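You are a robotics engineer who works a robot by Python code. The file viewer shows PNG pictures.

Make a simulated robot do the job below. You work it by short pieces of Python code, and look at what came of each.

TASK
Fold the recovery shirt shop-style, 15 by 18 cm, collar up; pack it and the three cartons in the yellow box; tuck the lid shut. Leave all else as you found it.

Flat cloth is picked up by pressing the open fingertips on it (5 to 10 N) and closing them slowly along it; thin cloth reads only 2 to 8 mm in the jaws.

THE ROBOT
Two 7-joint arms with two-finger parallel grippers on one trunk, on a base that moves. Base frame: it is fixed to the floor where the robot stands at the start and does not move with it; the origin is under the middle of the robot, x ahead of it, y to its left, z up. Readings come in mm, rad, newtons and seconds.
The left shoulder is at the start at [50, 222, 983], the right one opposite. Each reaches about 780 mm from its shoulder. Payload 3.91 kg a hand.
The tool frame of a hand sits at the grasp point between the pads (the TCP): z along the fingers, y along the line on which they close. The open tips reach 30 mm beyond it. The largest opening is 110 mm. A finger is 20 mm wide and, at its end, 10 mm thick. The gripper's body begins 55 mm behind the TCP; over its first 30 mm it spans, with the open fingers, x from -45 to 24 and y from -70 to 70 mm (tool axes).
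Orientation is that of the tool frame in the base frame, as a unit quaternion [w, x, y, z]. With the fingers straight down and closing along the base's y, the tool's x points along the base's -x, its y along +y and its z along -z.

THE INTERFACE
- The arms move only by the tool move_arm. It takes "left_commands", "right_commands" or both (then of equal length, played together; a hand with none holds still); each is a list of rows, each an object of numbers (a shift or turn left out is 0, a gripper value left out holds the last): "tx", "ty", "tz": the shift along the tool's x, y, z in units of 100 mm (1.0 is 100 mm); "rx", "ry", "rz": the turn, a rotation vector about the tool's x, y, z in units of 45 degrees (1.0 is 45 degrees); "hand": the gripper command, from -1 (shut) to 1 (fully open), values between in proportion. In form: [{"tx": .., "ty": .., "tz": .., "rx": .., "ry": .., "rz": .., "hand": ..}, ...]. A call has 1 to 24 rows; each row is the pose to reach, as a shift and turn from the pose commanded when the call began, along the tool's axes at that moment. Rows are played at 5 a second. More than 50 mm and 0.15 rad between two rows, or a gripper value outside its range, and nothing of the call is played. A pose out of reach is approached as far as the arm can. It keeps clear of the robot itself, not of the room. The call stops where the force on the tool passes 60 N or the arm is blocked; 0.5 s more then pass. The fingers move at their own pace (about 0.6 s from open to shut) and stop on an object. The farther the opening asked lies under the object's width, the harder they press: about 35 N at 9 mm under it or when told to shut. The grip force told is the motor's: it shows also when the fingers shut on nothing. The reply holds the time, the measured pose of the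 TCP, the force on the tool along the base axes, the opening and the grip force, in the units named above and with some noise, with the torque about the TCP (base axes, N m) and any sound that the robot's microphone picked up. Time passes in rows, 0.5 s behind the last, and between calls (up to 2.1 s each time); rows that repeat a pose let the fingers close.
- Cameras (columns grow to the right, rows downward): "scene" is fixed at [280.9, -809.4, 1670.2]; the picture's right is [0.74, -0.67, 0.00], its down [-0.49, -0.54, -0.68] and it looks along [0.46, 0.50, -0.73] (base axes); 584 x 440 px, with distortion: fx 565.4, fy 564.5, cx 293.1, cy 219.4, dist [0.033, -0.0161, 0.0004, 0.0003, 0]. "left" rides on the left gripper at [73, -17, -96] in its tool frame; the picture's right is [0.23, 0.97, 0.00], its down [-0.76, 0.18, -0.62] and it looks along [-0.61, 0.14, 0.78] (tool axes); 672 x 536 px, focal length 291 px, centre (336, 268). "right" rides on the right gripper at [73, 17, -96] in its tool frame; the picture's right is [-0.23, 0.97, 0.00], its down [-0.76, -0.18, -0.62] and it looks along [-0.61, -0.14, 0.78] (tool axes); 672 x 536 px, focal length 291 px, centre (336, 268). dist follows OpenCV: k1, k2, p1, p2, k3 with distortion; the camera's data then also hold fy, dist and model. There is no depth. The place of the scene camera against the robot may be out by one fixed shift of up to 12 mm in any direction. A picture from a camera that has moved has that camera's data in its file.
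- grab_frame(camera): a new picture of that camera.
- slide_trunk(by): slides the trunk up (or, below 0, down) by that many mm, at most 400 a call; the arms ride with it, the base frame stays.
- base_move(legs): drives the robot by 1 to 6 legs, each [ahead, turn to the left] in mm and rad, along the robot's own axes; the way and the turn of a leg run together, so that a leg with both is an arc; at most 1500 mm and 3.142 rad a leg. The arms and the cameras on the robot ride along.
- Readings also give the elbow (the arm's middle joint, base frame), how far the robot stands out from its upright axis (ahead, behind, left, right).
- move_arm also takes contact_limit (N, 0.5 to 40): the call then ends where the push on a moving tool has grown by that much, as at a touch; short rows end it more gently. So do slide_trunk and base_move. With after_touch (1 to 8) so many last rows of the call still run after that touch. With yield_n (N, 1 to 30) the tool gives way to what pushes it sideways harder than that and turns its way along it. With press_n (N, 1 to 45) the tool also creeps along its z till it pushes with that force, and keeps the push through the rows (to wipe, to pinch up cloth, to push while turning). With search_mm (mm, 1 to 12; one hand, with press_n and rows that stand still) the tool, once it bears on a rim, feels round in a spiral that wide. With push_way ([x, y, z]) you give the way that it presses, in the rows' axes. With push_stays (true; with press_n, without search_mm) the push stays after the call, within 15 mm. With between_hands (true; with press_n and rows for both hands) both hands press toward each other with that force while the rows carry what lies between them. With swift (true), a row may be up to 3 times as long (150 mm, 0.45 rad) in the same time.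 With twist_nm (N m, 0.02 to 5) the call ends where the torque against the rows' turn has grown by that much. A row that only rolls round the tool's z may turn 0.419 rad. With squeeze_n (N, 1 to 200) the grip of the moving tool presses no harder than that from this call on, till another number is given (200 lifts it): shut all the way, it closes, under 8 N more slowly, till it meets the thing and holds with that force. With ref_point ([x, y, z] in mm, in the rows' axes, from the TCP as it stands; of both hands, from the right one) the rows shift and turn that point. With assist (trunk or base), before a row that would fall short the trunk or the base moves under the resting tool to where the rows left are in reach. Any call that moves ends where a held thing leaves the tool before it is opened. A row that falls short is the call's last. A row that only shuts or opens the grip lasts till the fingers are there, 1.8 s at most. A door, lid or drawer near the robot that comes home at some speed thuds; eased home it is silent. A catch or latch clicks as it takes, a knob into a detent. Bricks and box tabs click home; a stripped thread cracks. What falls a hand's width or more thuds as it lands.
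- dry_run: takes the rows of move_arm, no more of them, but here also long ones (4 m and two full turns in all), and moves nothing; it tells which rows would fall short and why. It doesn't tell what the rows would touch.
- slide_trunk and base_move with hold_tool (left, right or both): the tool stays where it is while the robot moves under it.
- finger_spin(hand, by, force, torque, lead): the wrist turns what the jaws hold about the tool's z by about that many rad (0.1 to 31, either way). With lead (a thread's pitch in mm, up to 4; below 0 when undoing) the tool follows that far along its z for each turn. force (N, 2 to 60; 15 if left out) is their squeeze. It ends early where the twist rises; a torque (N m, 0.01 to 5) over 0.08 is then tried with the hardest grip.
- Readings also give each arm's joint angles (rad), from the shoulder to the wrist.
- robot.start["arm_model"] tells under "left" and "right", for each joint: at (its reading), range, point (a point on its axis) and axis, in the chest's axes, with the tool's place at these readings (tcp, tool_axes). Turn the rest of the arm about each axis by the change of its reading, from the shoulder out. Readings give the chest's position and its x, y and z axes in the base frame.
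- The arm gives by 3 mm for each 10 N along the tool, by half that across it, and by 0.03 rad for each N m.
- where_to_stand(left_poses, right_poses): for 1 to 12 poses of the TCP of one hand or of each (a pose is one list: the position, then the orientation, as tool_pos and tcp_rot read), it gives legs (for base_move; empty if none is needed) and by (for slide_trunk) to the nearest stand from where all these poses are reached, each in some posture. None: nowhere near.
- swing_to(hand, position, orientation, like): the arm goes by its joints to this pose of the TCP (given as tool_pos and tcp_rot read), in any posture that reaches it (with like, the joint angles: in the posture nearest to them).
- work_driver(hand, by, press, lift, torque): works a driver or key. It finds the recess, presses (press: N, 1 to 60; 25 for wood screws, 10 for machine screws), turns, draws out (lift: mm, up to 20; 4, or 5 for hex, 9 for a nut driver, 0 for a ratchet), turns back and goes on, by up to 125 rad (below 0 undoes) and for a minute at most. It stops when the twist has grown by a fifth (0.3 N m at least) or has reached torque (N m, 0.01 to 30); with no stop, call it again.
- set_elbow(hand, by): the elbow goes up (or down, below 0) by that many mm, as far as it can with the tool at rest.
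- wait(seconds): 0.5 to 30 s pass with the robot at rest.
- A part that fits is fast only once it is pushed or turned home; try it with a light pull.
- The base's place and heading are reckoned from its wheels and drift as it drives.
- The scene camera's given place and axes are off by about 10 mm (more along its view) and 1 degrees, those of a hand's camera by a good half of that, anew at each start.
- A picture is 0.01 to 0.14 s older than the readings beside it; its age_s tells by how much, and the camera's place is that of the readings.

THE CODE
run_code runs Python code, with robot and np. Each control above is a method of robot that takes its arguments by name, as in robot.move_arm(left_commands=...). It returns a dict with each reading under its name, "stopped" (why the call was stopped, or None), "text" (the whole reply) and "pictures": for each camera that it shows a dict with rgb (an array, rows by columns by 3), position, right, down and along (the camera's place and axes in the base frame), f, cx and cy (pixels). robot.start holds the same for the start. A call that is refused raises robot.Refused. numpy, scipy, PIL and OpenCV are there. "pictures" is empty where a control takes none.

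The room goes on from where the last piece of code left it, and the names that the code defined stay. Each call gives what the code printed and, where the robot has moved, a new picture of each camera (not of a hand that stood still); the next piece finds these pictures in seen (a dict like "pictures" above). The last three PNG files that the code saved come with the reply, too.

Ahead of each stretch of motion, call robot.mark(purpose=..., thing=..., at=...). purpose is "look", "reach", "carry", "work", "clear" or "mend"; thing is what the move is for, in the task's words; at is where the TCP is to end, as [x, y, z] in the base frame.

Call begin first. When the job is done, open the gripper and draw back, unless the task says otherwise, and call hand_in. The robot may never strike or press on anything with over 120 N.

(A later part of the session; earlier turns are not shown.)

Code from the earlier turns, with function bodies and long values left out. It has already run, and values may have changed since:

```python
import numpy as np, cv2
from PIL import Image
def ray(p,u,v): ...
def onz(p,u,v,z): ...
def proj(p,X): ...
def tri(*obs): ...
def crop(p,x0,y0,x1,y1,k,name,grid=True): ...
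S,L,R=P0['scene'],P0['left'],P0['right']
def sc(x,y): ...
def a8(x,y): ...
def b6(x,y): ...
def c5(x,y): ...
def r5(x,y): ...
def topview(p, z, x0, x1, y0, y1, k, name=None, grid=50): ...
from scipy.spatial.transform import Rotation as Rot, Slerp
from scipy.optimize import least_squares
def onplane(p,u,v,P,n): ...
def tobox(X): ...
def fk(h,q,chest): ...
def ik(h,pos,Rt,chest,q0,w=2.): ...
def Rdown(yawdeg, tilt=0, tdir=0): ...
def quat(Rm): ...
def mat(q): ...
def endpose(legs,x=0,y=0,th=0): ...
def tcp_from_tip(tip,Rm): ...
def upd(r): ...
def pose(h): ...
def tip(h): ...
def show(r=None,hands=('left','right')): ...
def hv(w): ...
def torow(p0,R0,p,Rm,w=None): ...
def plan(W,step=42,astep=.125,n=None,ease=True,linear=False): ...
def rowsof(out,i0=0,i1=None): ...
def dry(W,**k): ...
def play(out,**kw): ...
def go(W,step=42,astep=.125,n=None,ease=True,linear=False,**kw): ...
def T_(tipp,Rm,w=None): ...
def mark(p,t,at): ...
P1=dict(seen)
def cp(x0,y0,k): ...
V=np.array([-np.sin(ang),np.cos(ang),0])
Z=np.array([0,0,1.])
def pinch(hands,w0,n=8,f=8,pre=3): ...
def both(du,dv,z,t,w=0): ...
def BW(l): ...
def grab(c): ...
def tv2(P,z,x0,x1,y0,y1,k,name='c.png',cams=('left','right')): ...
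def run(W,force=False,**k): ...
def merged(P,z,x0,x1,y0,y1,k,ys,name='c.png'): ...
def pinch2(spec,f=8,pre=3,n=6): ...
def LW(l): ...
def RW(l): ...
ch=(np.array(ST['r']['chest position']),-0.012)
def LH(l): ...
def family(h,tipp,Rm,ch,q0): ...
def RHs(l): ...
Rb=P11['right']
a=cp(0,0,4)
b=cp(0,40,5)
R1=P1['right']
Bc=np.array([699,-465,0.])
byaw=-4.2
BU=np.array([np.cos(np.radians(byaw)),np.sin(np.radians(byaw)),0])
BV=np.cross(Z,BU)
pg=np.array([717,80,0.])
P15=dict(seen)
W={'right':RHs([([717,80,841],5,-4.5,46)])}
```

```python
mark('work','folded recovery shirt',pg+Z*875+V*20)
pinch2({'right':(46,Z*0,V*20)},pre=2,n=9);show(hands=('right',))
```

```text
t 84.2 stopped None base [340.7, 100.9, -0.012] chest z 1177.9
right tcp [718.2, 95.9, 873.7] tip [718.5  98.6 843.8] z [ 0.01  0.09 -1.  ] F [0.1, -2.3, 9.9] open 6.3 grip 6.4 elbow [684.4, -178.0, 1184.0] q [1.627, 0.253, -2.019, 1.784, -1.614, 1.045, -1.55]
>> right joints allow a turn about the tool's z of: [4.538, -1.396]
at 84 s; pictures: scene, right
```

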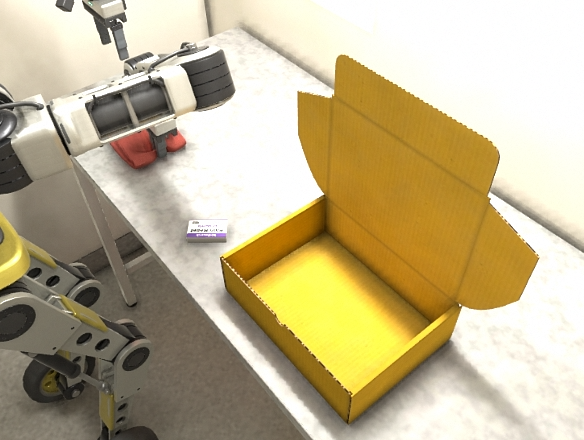

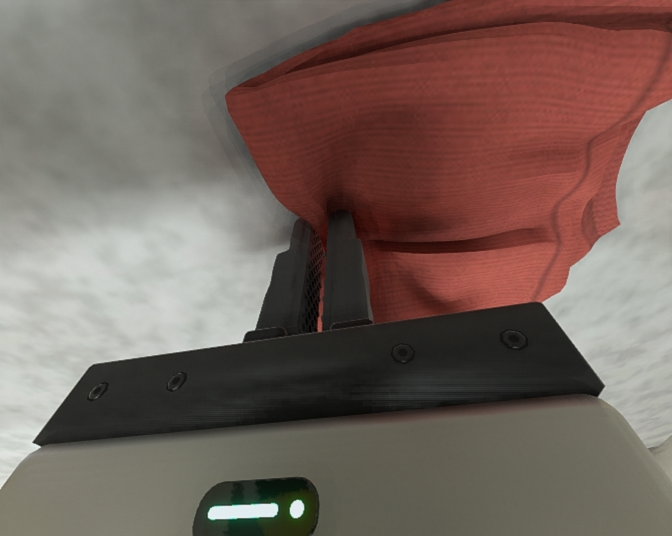

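```python
mark('carry','folded recovery shirt',[695,-585,885])
W={'right':RHs([([718,101,865],5,-4.5,0),([719,115,950],2,-4.5,0),([720,110,1045],0,-4.5,0)])}
run(W,step=22)
```

```text
rows 11 every row is in reach
t 86.9 stopped None base [340.6, 101.0, -0.012] chest z 1179.3
left tcp [770.8, 305.1, 1020.6] tip [770.9 305.1 990.6] z [ 0. -0. -1.] F [0.4, 0.2, -0.3] open 75.5 grip 0.0 elbow [595.7, 534.8, 1247.3] q [1.929, 0.852, -1.916, 1.89, -1.372, 1.429, -2.217]
right tcp [722.8, 108.5, 1071.2] tip [ 722.7  108.3 1041.2] z [-0.   -0.01 -1.  ] F [0.3, 1.1, 0.0] open 5.7 grip 4.7 elbow [665.1, -172.0, 1285.8] q [1.96, 0.227, -1.726, 1.717, -1.203, 1.466, -1.634]
>> right joints allow a turn about the tool's z of: [5.236, -1.396]
at 87 s; pictures: scene, right
```

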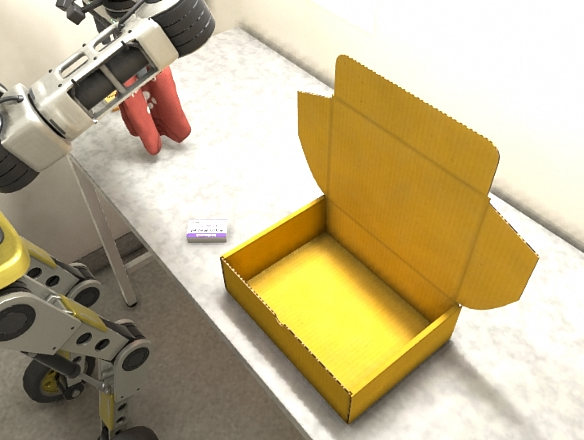

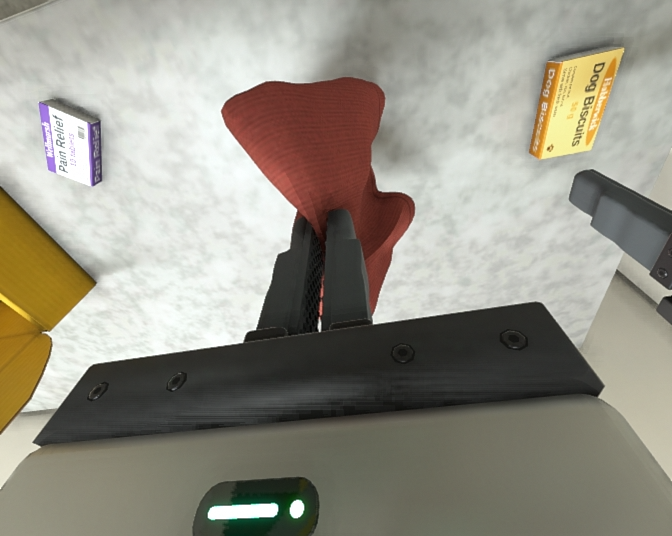

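```python
P16=dict(seen);gl=grab('left');gs=grab('scene')
crop(gs,90,40,230,180,8,'a.png');Image.fromarray(gl['rgb']).save('b.png');crop(P16['right'],200,50,450,330,4,'c.png')
```

```text
at 88 s; pictures: a.png, b.png, c.png
```

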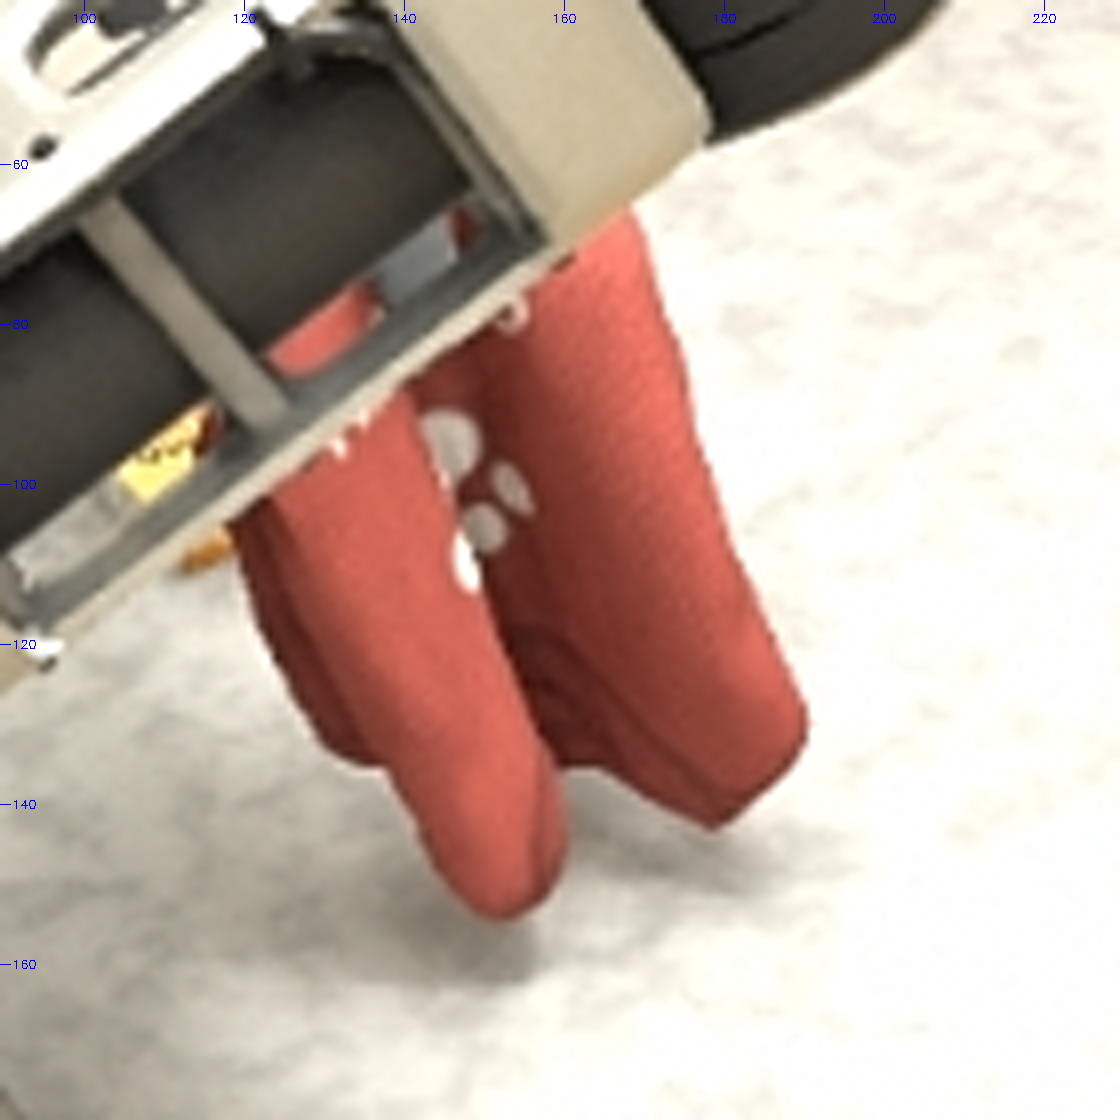

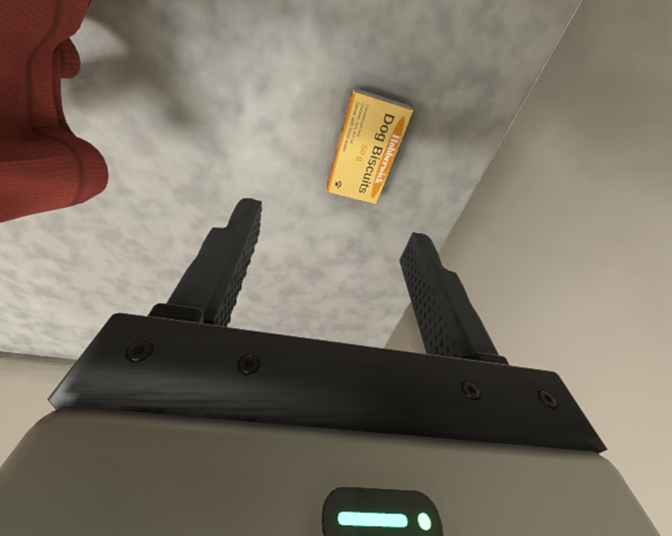

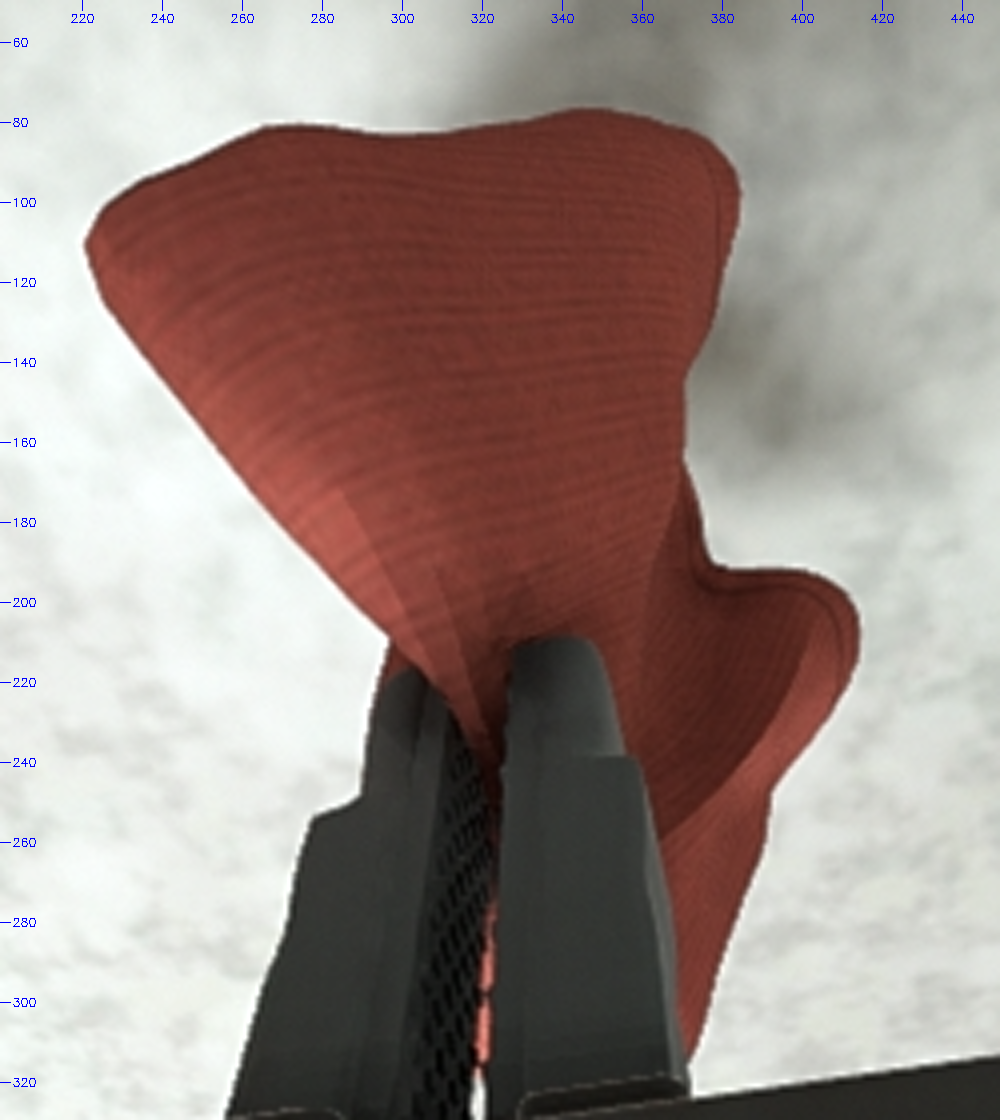

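```python
def BX(u,v,z): return Bc+BU*u+BV*v+Z*z
W={'right':[T_([718,30,1052],Rdown(-50),0),T_([715,-60,1056],Rdown(-100),0),T_([713,-150,1056],Rdown(-145),0),T_(BX(-3,235,1050),Rdown(-184.2),0)]}
run(W,astep=.14)
```

```text
rows 24 every row is in reach
t 93.3 stopped None base [340.7, 101.0, -0.012] chest z 1177.7
left tcp [770.9, 305.1, 1020.5] tip [771.  305.1 990.5] z [ 0. -0. -1.] F [-0.5, -0.1, 0.3] open 75.5 grip 0.0 elbow [598.6, 532.8, 1246.4] q [1.932, 0.853, -1.915, 1.888, -1.37, 1.433, -2.218]
right tcp [710.2, -227.7, 1080.9] tip [ 710.2 -227.7 1050.9] z [ 0. -0. -1.] F [0.3, 0.0, -1.3] open 3.6 grip 35.3 elbow [477.5, -397.4, 1247.6] q [2.342, 1.232, -2.142, 1.995, -1.286, 1.628, 0.759]
>> right joints allow a turn about the tool's z of: [2.269, -3.665]
at 93 s; pictures: scene, right
```

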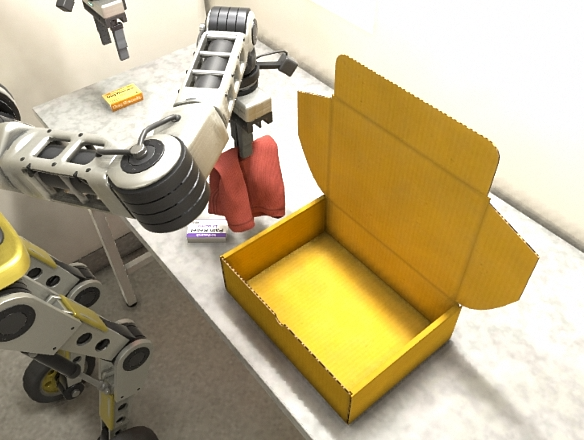

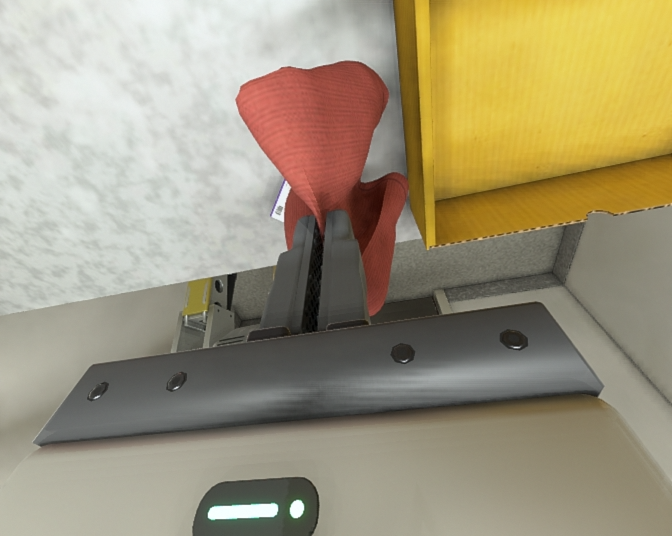

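```python
P17=dict(seen);c=P17['right']['position'];print(c,proj(P17['scene'],[c,c+BU*20,tip('right'),tip('right')+Z*85,BX(113,160,925),BX(113,150,1153)]).round(1))
crop(P17['scene'],190,20,350,260,6,'a.png')
def RB(l): return [T_(BX(u,v,z),Rdown(-184.2,t,85.8),w) for u,v,z,t,w in l]
W={'right':RB([(-3,160,1020,6,0),(-3,70,972,18,0),(-3,20,950,20,0)])}
d=dry(W,step=18)
```

```text
[ 782.4 -249.7 1175.6] [[289.8  81.2]
 [300.   76.8]
 [249.2 156.5]
 [246.  114.9]
 [330.1 204. ]
 [341.5 104. ]]
rows 16 every row is in reach
at 95 s; pictures: scene, a.png
```

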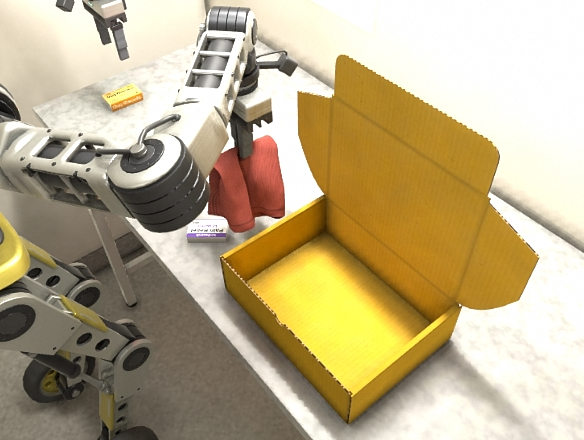

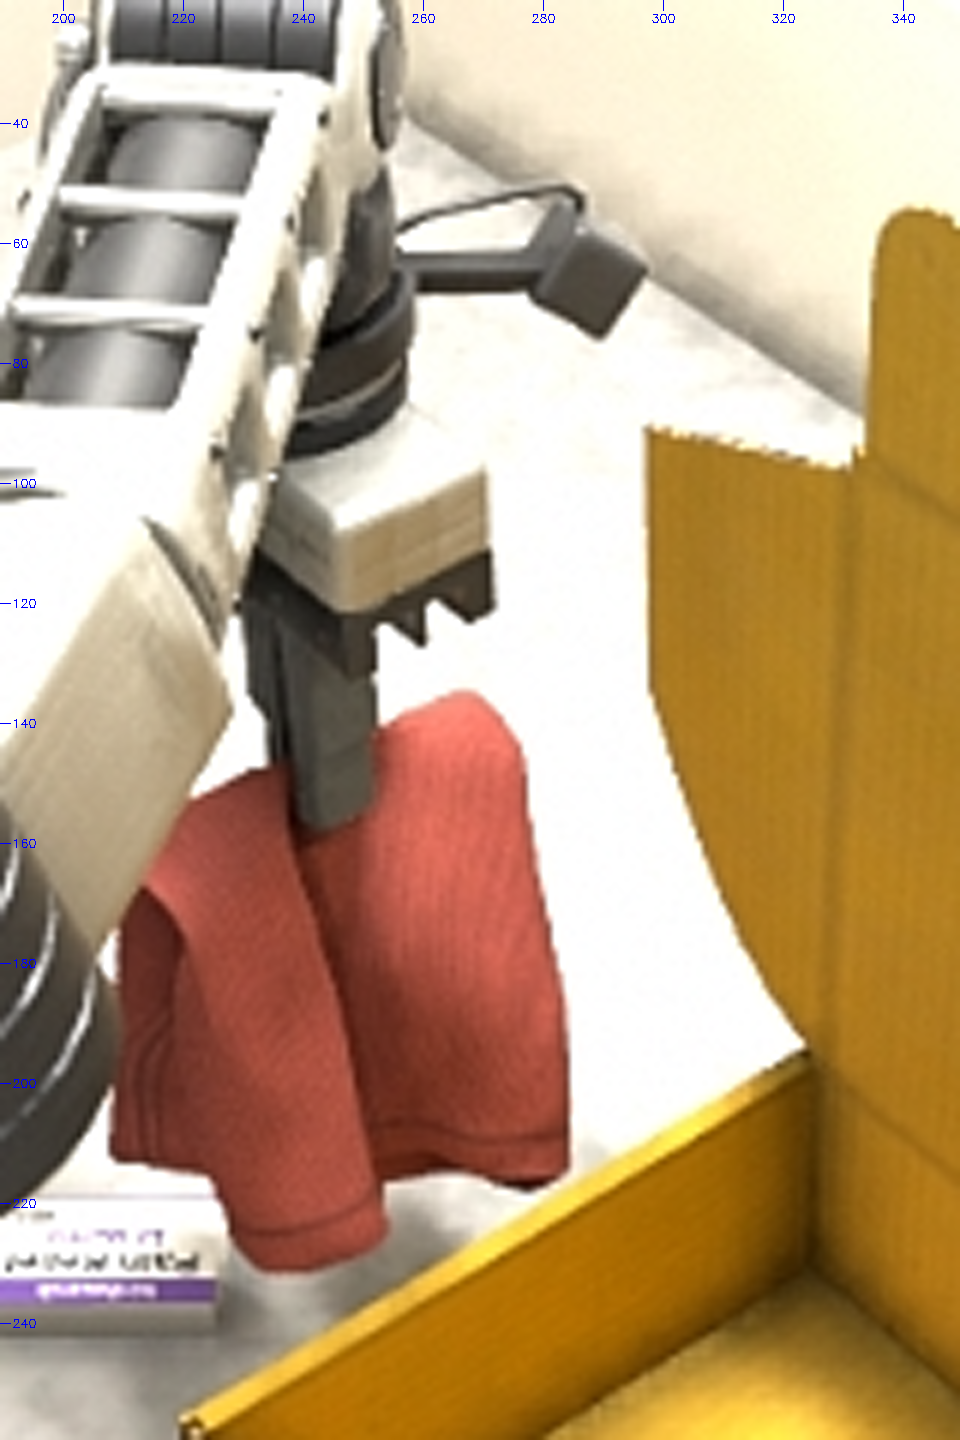

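```python
W={'right':RB([(-4,160,1018,6,0),(-4,90,982,16,0),(-4,45,960,20,0)])}
run(W,step=18)
```

```text
rows 14 every row is in reach
t 97.9 stopped None base [340.6, 101.0, -0.012] chest z 1177.8
left tcp [770.8, 305.3, 1020.6] tip [770.9 305.3 990.6] z [ 0. -0. -1.] F [1.3, -0.1, 0.7] open 75.5 grip 0.1 elbow [598.6, 532.8, 1246.4] q [1.932, 0.852, -1.915, 1.888, -1.37, 1.433, -2.218]
right tcp [698.2, -427.0, 989.0] tip [ 698.9 -417.   960.7] z [ 0.02  0.33 -0.94] F [1.1, 0.3, -1.1] open 3.6 grip 35.1 elbow [415.8, -415.3, 1182.3] q [2.122, 1.539, -2.176, 1.363, -1.203, 1.564, -0.124]
>> right joints allow a turn about the tool's z of: [3.142, -2.793]
at 98 s; pictures: scene, right
```

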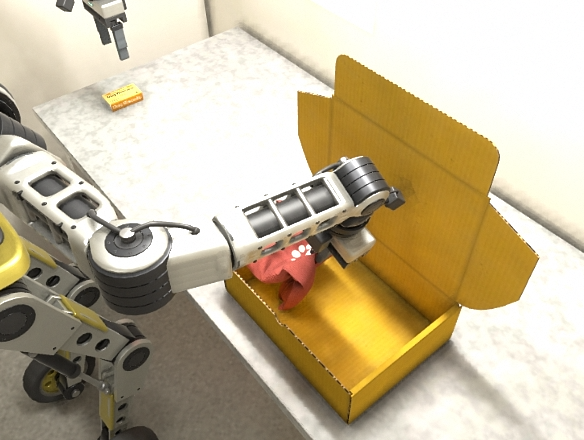

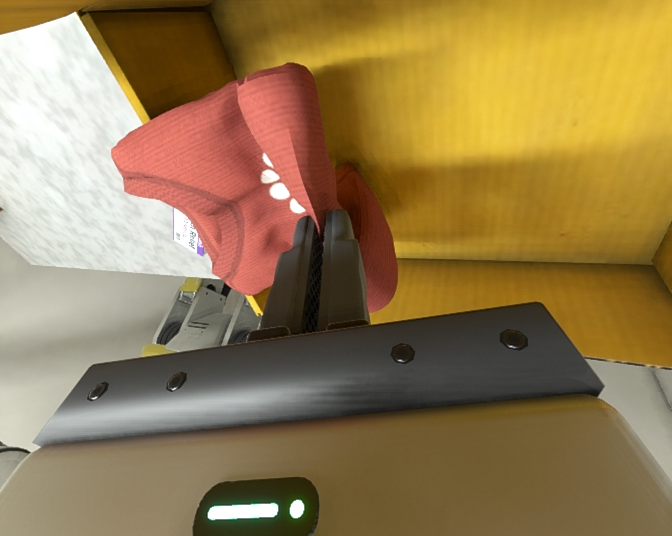

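```python
P18=dict(seen);crop(P18['scene'],220,210,390,340,8,'a.png');crop(P18['right'],90,40,420,340,4,'b.png')
print(tri((P18['scene'],284,309),(P18['right'],350,165)))
```

```text
(array([ 668.6, -358.3,  784.4]), [0.9, 0.9])
at 98 s; pictures: a.png, b.png
```

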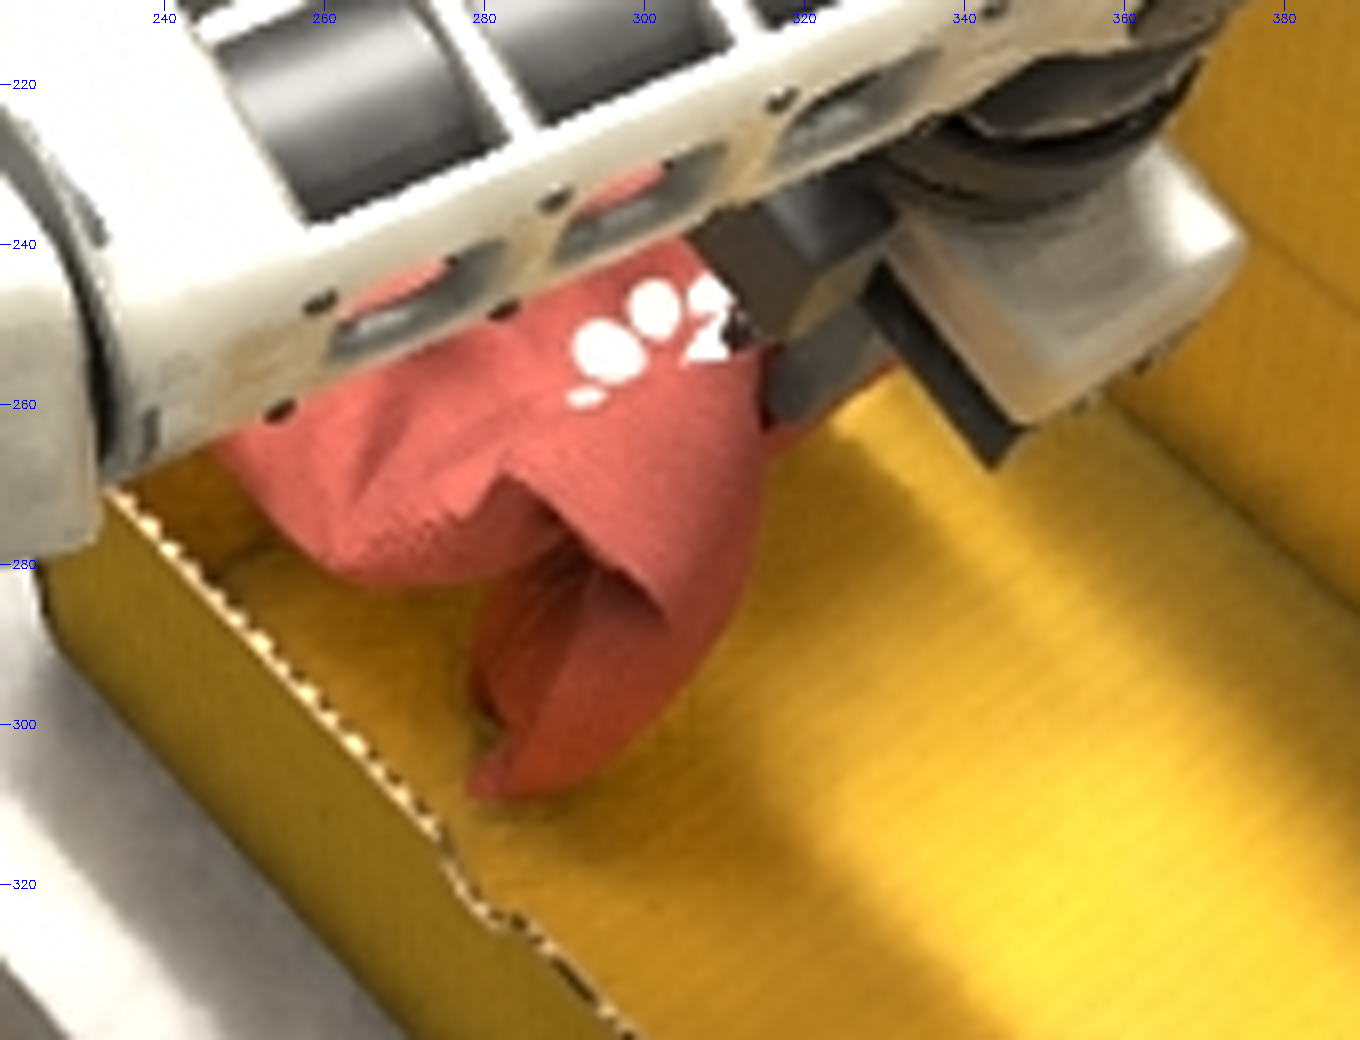

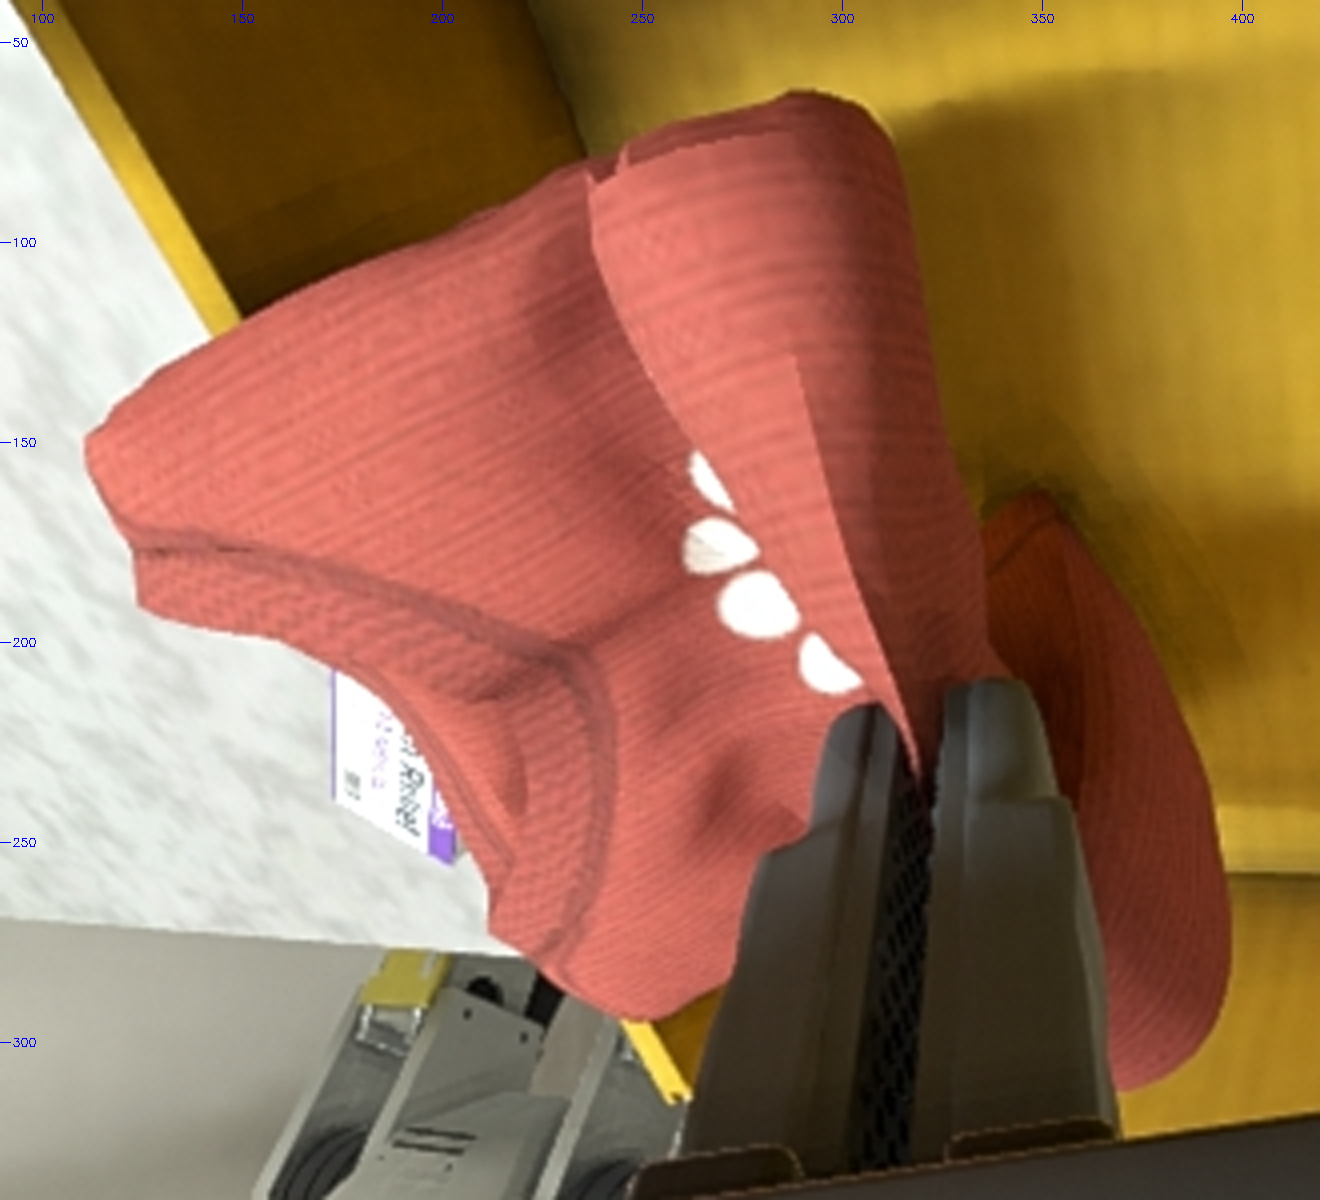

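```python
W={'right':RB([(-4,-20,942,20,0),(-4,-65,912,16,0),(-4,-92,876,9,0)])}
run(W,step=18)
```

```text
rows 11 every row is in reach
t 101.0 stopped None base [340.6, 101.0, -0.012] chest z 1177.5
left tcp [770.9, 305.2, 1020.5] tip [771.  305.2 990.5] z [ 0. -0. -1.] F [0.2, 0.6, -0.6] open 75.5 grip 0.1 elbow [597.8, 534.0, 1243.6] q [1.93, 0.853, -1.911, 1.888, -1.37, 1.435, -2.217]
right tcp [689.3, -564.1, 904.3] tip [ 689.7 -559.3  874.7] z [ 0.01  0.16 -0.99] F [0.0, 0.3, 0.2] open 3.6 grip 35.4 elbow [486.3, -403.0, 1168.9] q [1.6, 1.292, -2.112, 0.668, -1.012, 1.367, -0.663]
>> right joints allow a turn about the tool's z of: [3.665, -2.269]
at 101 s; pictures: scene, right
```

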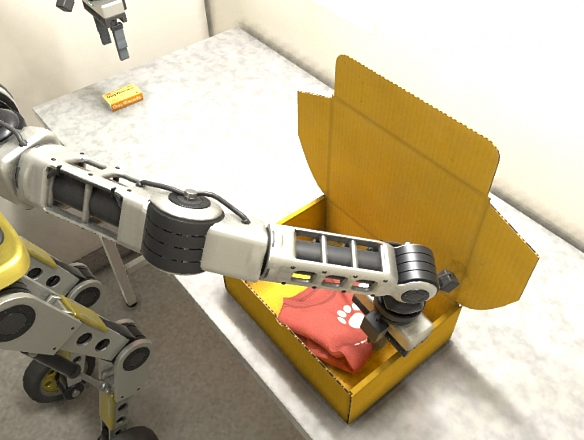

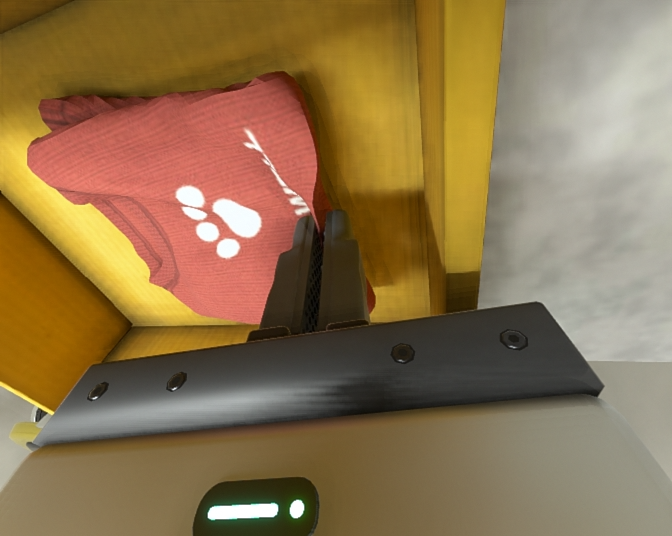

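```python
go({'right':RB([(-4,-100,866,7,0)])},n=3,ease=False)
mark('clear','folded recovery shirt',BX(0,-20,1060))
go({'right':RB([(-4,-100,868,7,24)])},n=1,ease=False)
W={'right':RB([(-4,-101,900,7,26),(-4,-85,970,4,40),(-4,-30,1030,0,66)])}
run(W,step=36)
```

```text
rows 7 every row is in reach
t 104.7 stopped None base [340.6, 100.9, -0.012] chest z 1177.5
left tcp [770.8, 305.2, 1020.5] tip [770.9 305.2 990.5] z [ 0. -0. -1.] F [-0.2, -0.5, 0.3] open 75.5 grip 0.2 elbow [597.8, 534.0, 1243.6] q [1.93, 0.853, -1.911, 1.888, -1.37, 1.435, -2.217]
right tcp [695.0, -495.4, 1060.0] tip [ 695.  -495.6 1030. ] z [-0.   -0.01 -1.  ] F [-0.4, 0.1, 0.3] open 65.8 grip 0.2 elbow [422.7, -418.8, 1192.9] q [2.114, 1.501, -1.909, 1.309, -1.593, 1.777, -0.133]
>> right joints allow a turn about the tool's z of: [3.142, -2.793]
at 105 s; pictures: scene, right
```

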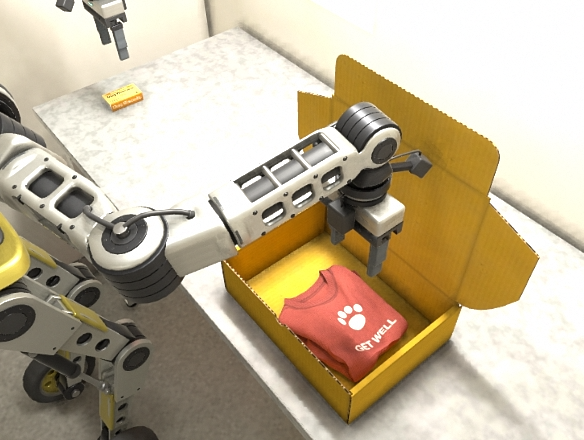

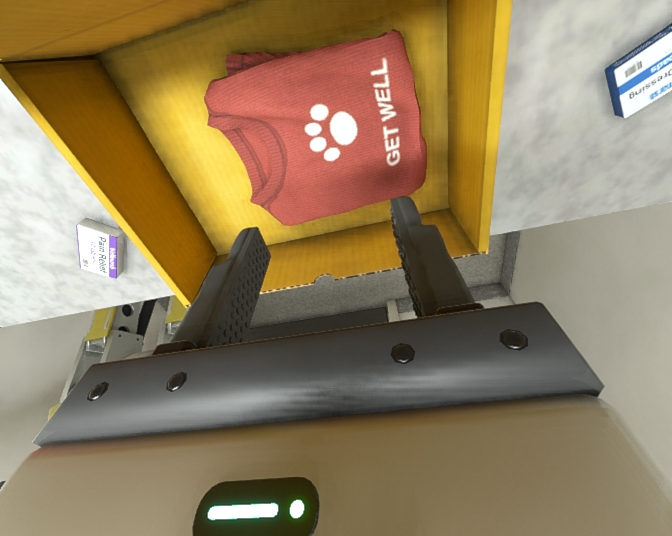

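```python
P19=dict(seen)
_=topview(P19['right'],860,570,840,-650,-290,4,'c.png')
crop(P19['scene'],260,250,430,400,8,'a.png');crop(P19['right'],180,10,460,250,5,'b.png')
```

```text
at 105 s; pictures: c.png, a.png, b.png
```

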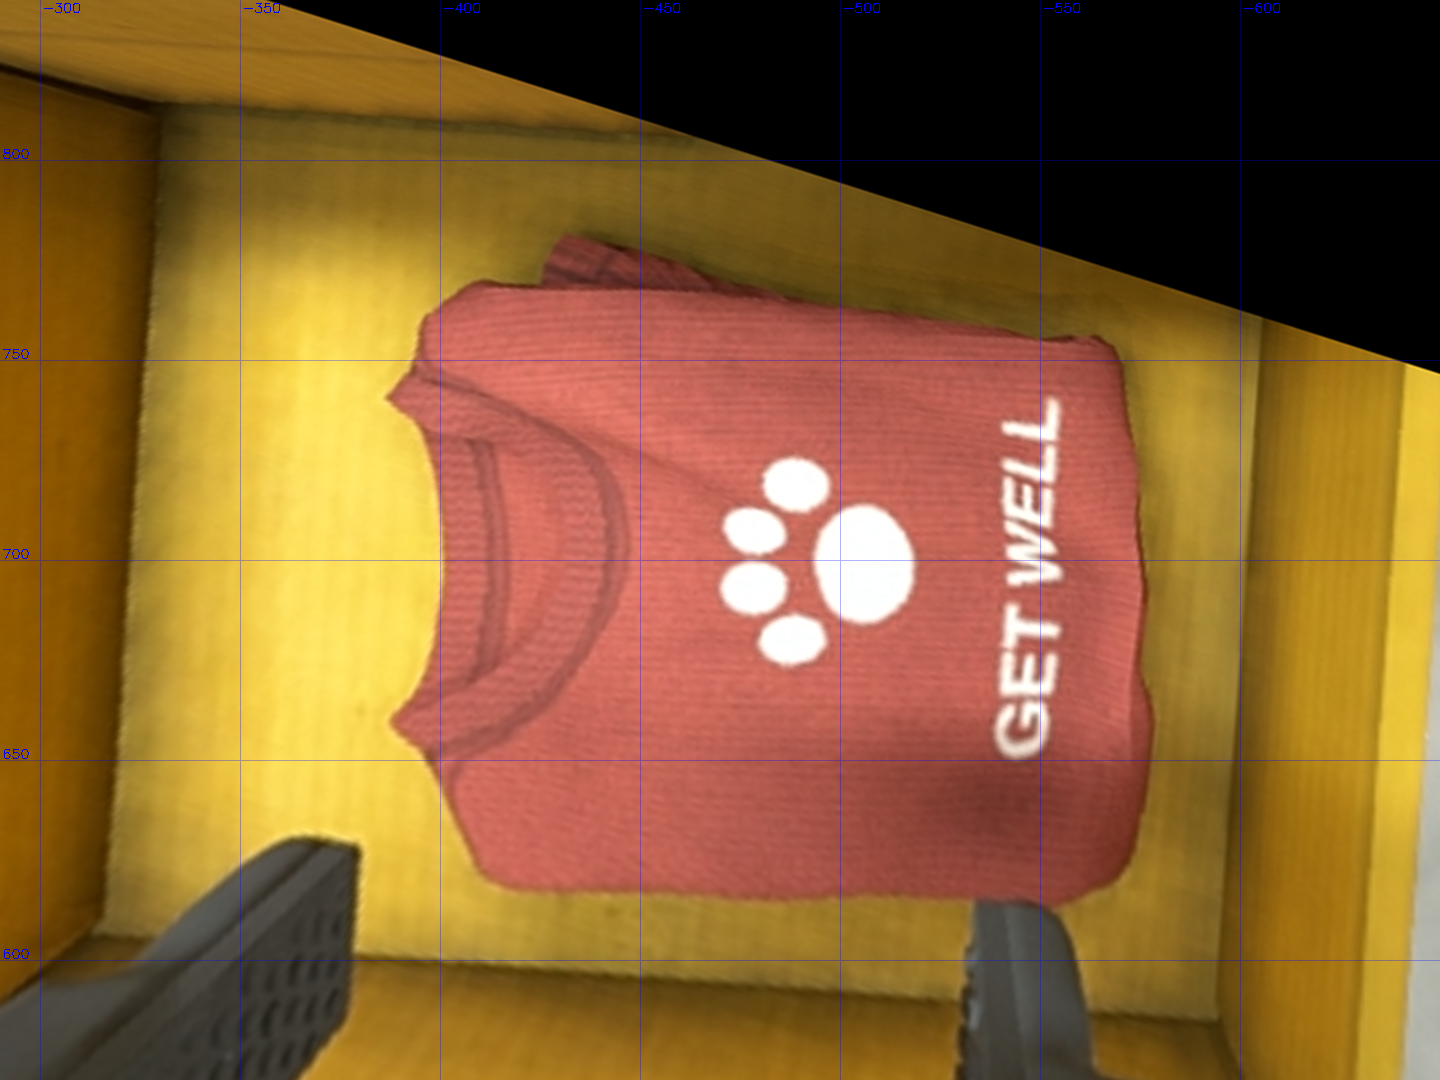

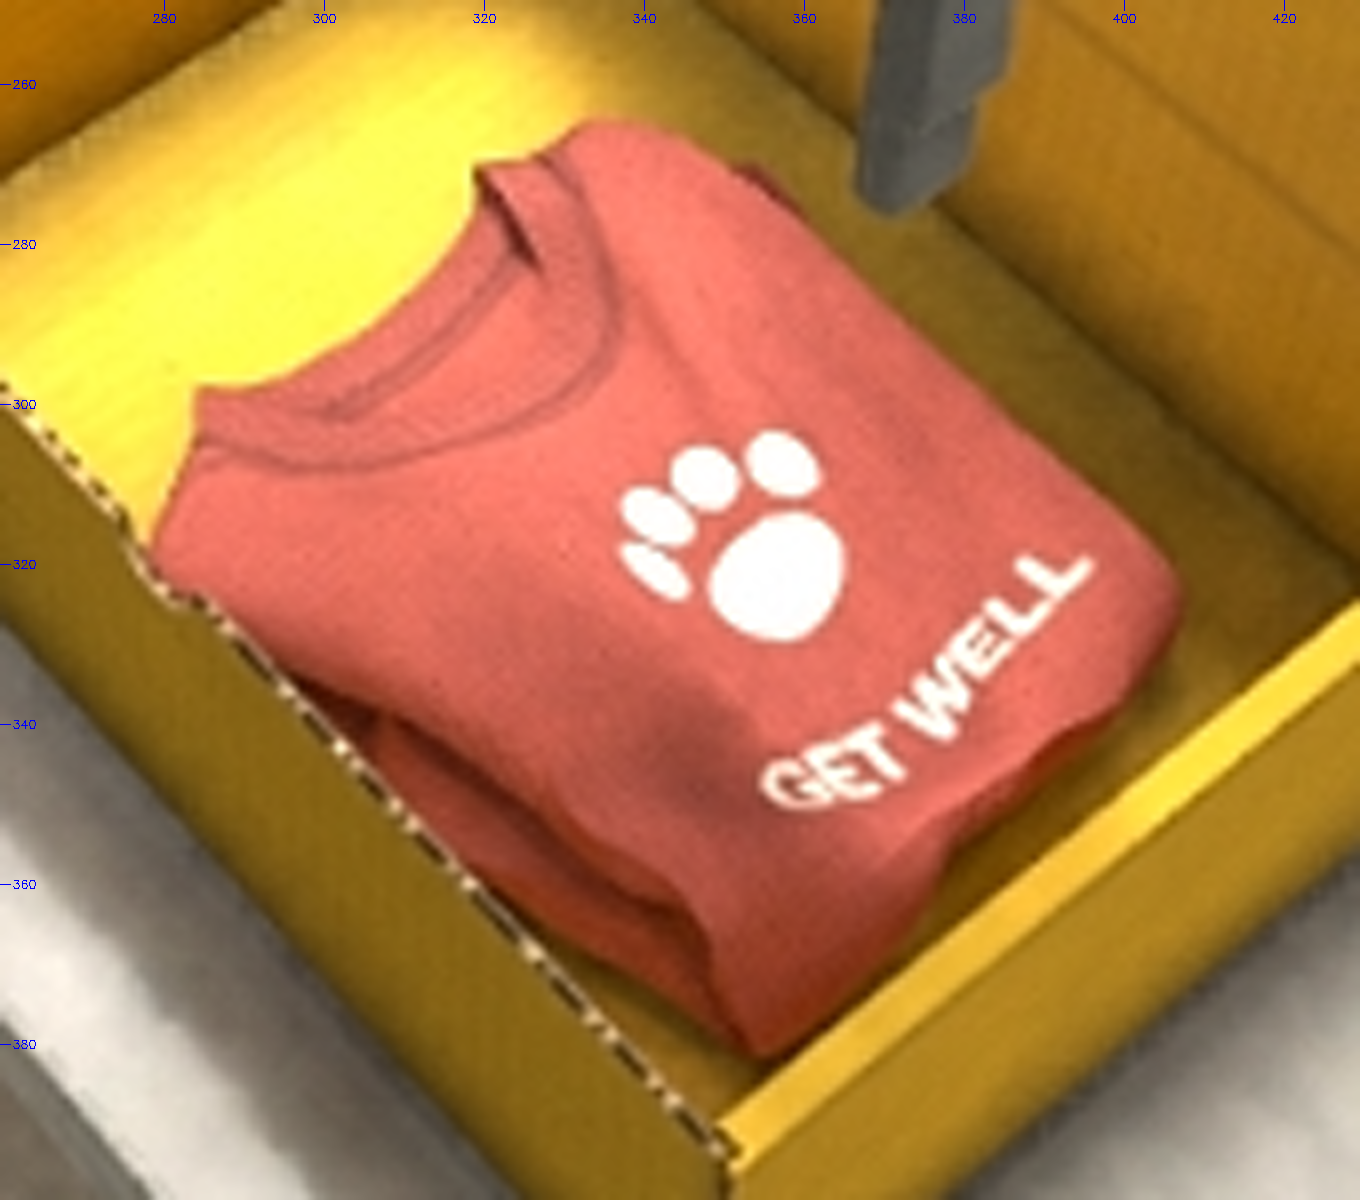

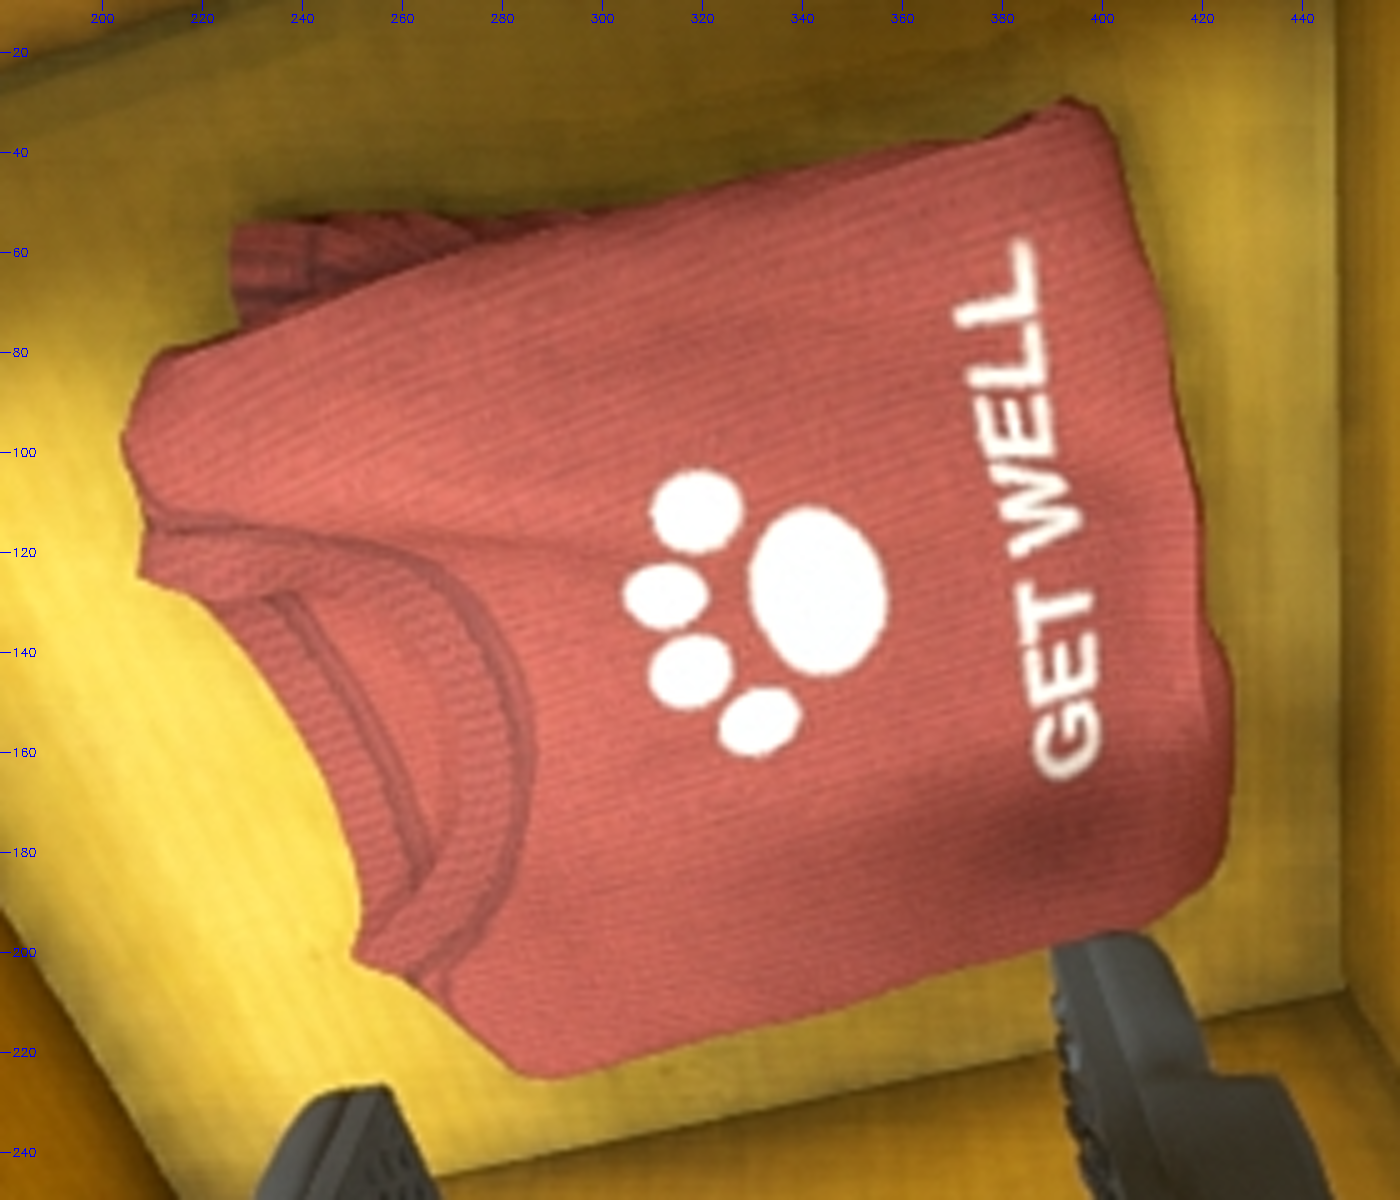

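```python
R19=P19['right']
print([onz(R19,*v,z).round(0) for v,z in (((100,56),844),((449,208),844),((216,255),844),((489,253),924),((189,307),924))])
C=[(a8(503,362),(788.2,227.7,843)),(a8(768,242),(879.3,220.9,843)),(a8(910,1148),(677.5,-117.4,843)),(a8(495,738),(691,85.6,843)),(a8(408,820),(654.5,71.3,843)),(a8(1390,166),(1041,119,843)),
(b6(124,465),(594,-298.5,924)),(b6(160,662),(595,-297,841)),(b6(750,305),onz(R19,100,56,844)),(b6(908,1298),onz(R19,489,253,924)),((246,154),(710.2,-227.7,1050.9))]
def fitcam(S,C,w=(0.1,60)):
    def mk(x):
        p=dict(S);Rm=Rot.from_rotvec(x[3:]).as_matrix();p['position']=S['position']+x[:3]
        for k in('right','down','along'): p[k]=Rm@S[k]
        return p
    f=lambda x:np.r_[(proj(mk(x),[c[1] for c in C])-np.array([c[0] for c in C])).ravel(),w[0]*x[:3],w[1]*x[3:]]
    r=least_squares(f,np.zeros(6));print(r.x.round(3),r.fun[:-6].round(1));p=mk(r.x);p.pop('rgb');return p
SC=fitcam(S,C,(0.05,20))
def SS(p): q=dict(SC);q['rgb']=p['rgb'];return q
a=cp(260,250,8);b=cp(180,10,5)
for k,(u,v) in {'collar far':((475,165),(138,576)),'collar near':((196,390),(352,958)),'paw':((778,577),(818,591)),'toe':((783,463),(697,511)),'G':((790,785),(1065,750)),'L':((1090,565),(1022,240)),'fold far':((1180,600),(1085,105)),'sh near':((153,555),(520,1075)),'sh far':((590,122),(125,435)),'fold near':((762,1055),(1210,885)),'hem':((745,168),(232,228)),'fold mid':((960,830),(1200,620))}.items():
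    print(k,tri((SC,*a(*u)),(R19,*b(*v))))
```

```text
[array([ 815., -322.,  844.]), array([ 574., -599.,  844.]), array([ 599., -301.,  844.]), array([ 562., -612.,  924.]), array([ 588., -288.,  924.])]
[-1.713e+01 -9.086e+00 -4.677e+00  7.000e-03  1.000e-03 -2.600e-02] [-0.1  0.1 -0.8  0.9  0.3 -1.1  0.6 -0.5  1.   0.1 -2.4  1.3  3.8  1.9
  2.1 -2.5 -0.8  0.4 -2.1  2.7 -1.7 -3.4]
collar far (array([ 739.3, -381. ,  842.5]), [2.2, 2.2])
collar near (array([ 652.2, -380.1,  838.4]), [2.1, 2.1])
paw (array([ 699.2, -508. ,  854.4]), [2.4, 2.4])
toe (array([ 719.5, -490.9,  857.6]), [2.3, 2.3])
G (array([ 658.9, -546.3,  864.7]), [2.2, 2.2])
L (array([ 741.9, -555. ,  864.5]), [2.3, 2.3])
fold far (array([ 755.4, -569.7,  853.1]), [2.4, 2.4])
sh near (array([ 614. , -407. ,  843.3]), [2.6, 2.6])
sh far (array([ 761.2, -396.1,  852.6]), [1.9, 1.9])
fold near (array([ 616.4, -574.7,  850.9]), [5.0, 5.0])
hem (array([ 782.3, -426.5,  843.5]), [0.8, 0.8])
fold mid (array([ 675.2, -575.5,  864.3]), [3.0, 3.0])
at 105 s; pictures: none, as the robot has not moved
```

```python
gl=grab('left')
crop(gl,310,70,430,220,6,'a.png');crop(P16['right'],510,30,640,180,6,'b.png')
Image.fromarray(np.hstack([cv2.resize(P16['right']['rgb'][80:200,20:120],None,fx=7,fy=7,interpolation=cv2.INTER_CUBIC),cv2.resize(P1['right']['rgb'][25:145,225:325],None,fx=7,fy=7,interpolation=cv2.INTER_CUBIC)])).save('c.png')
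```

```text
at 105 s; pictures: a.png, b.png, c.png
```

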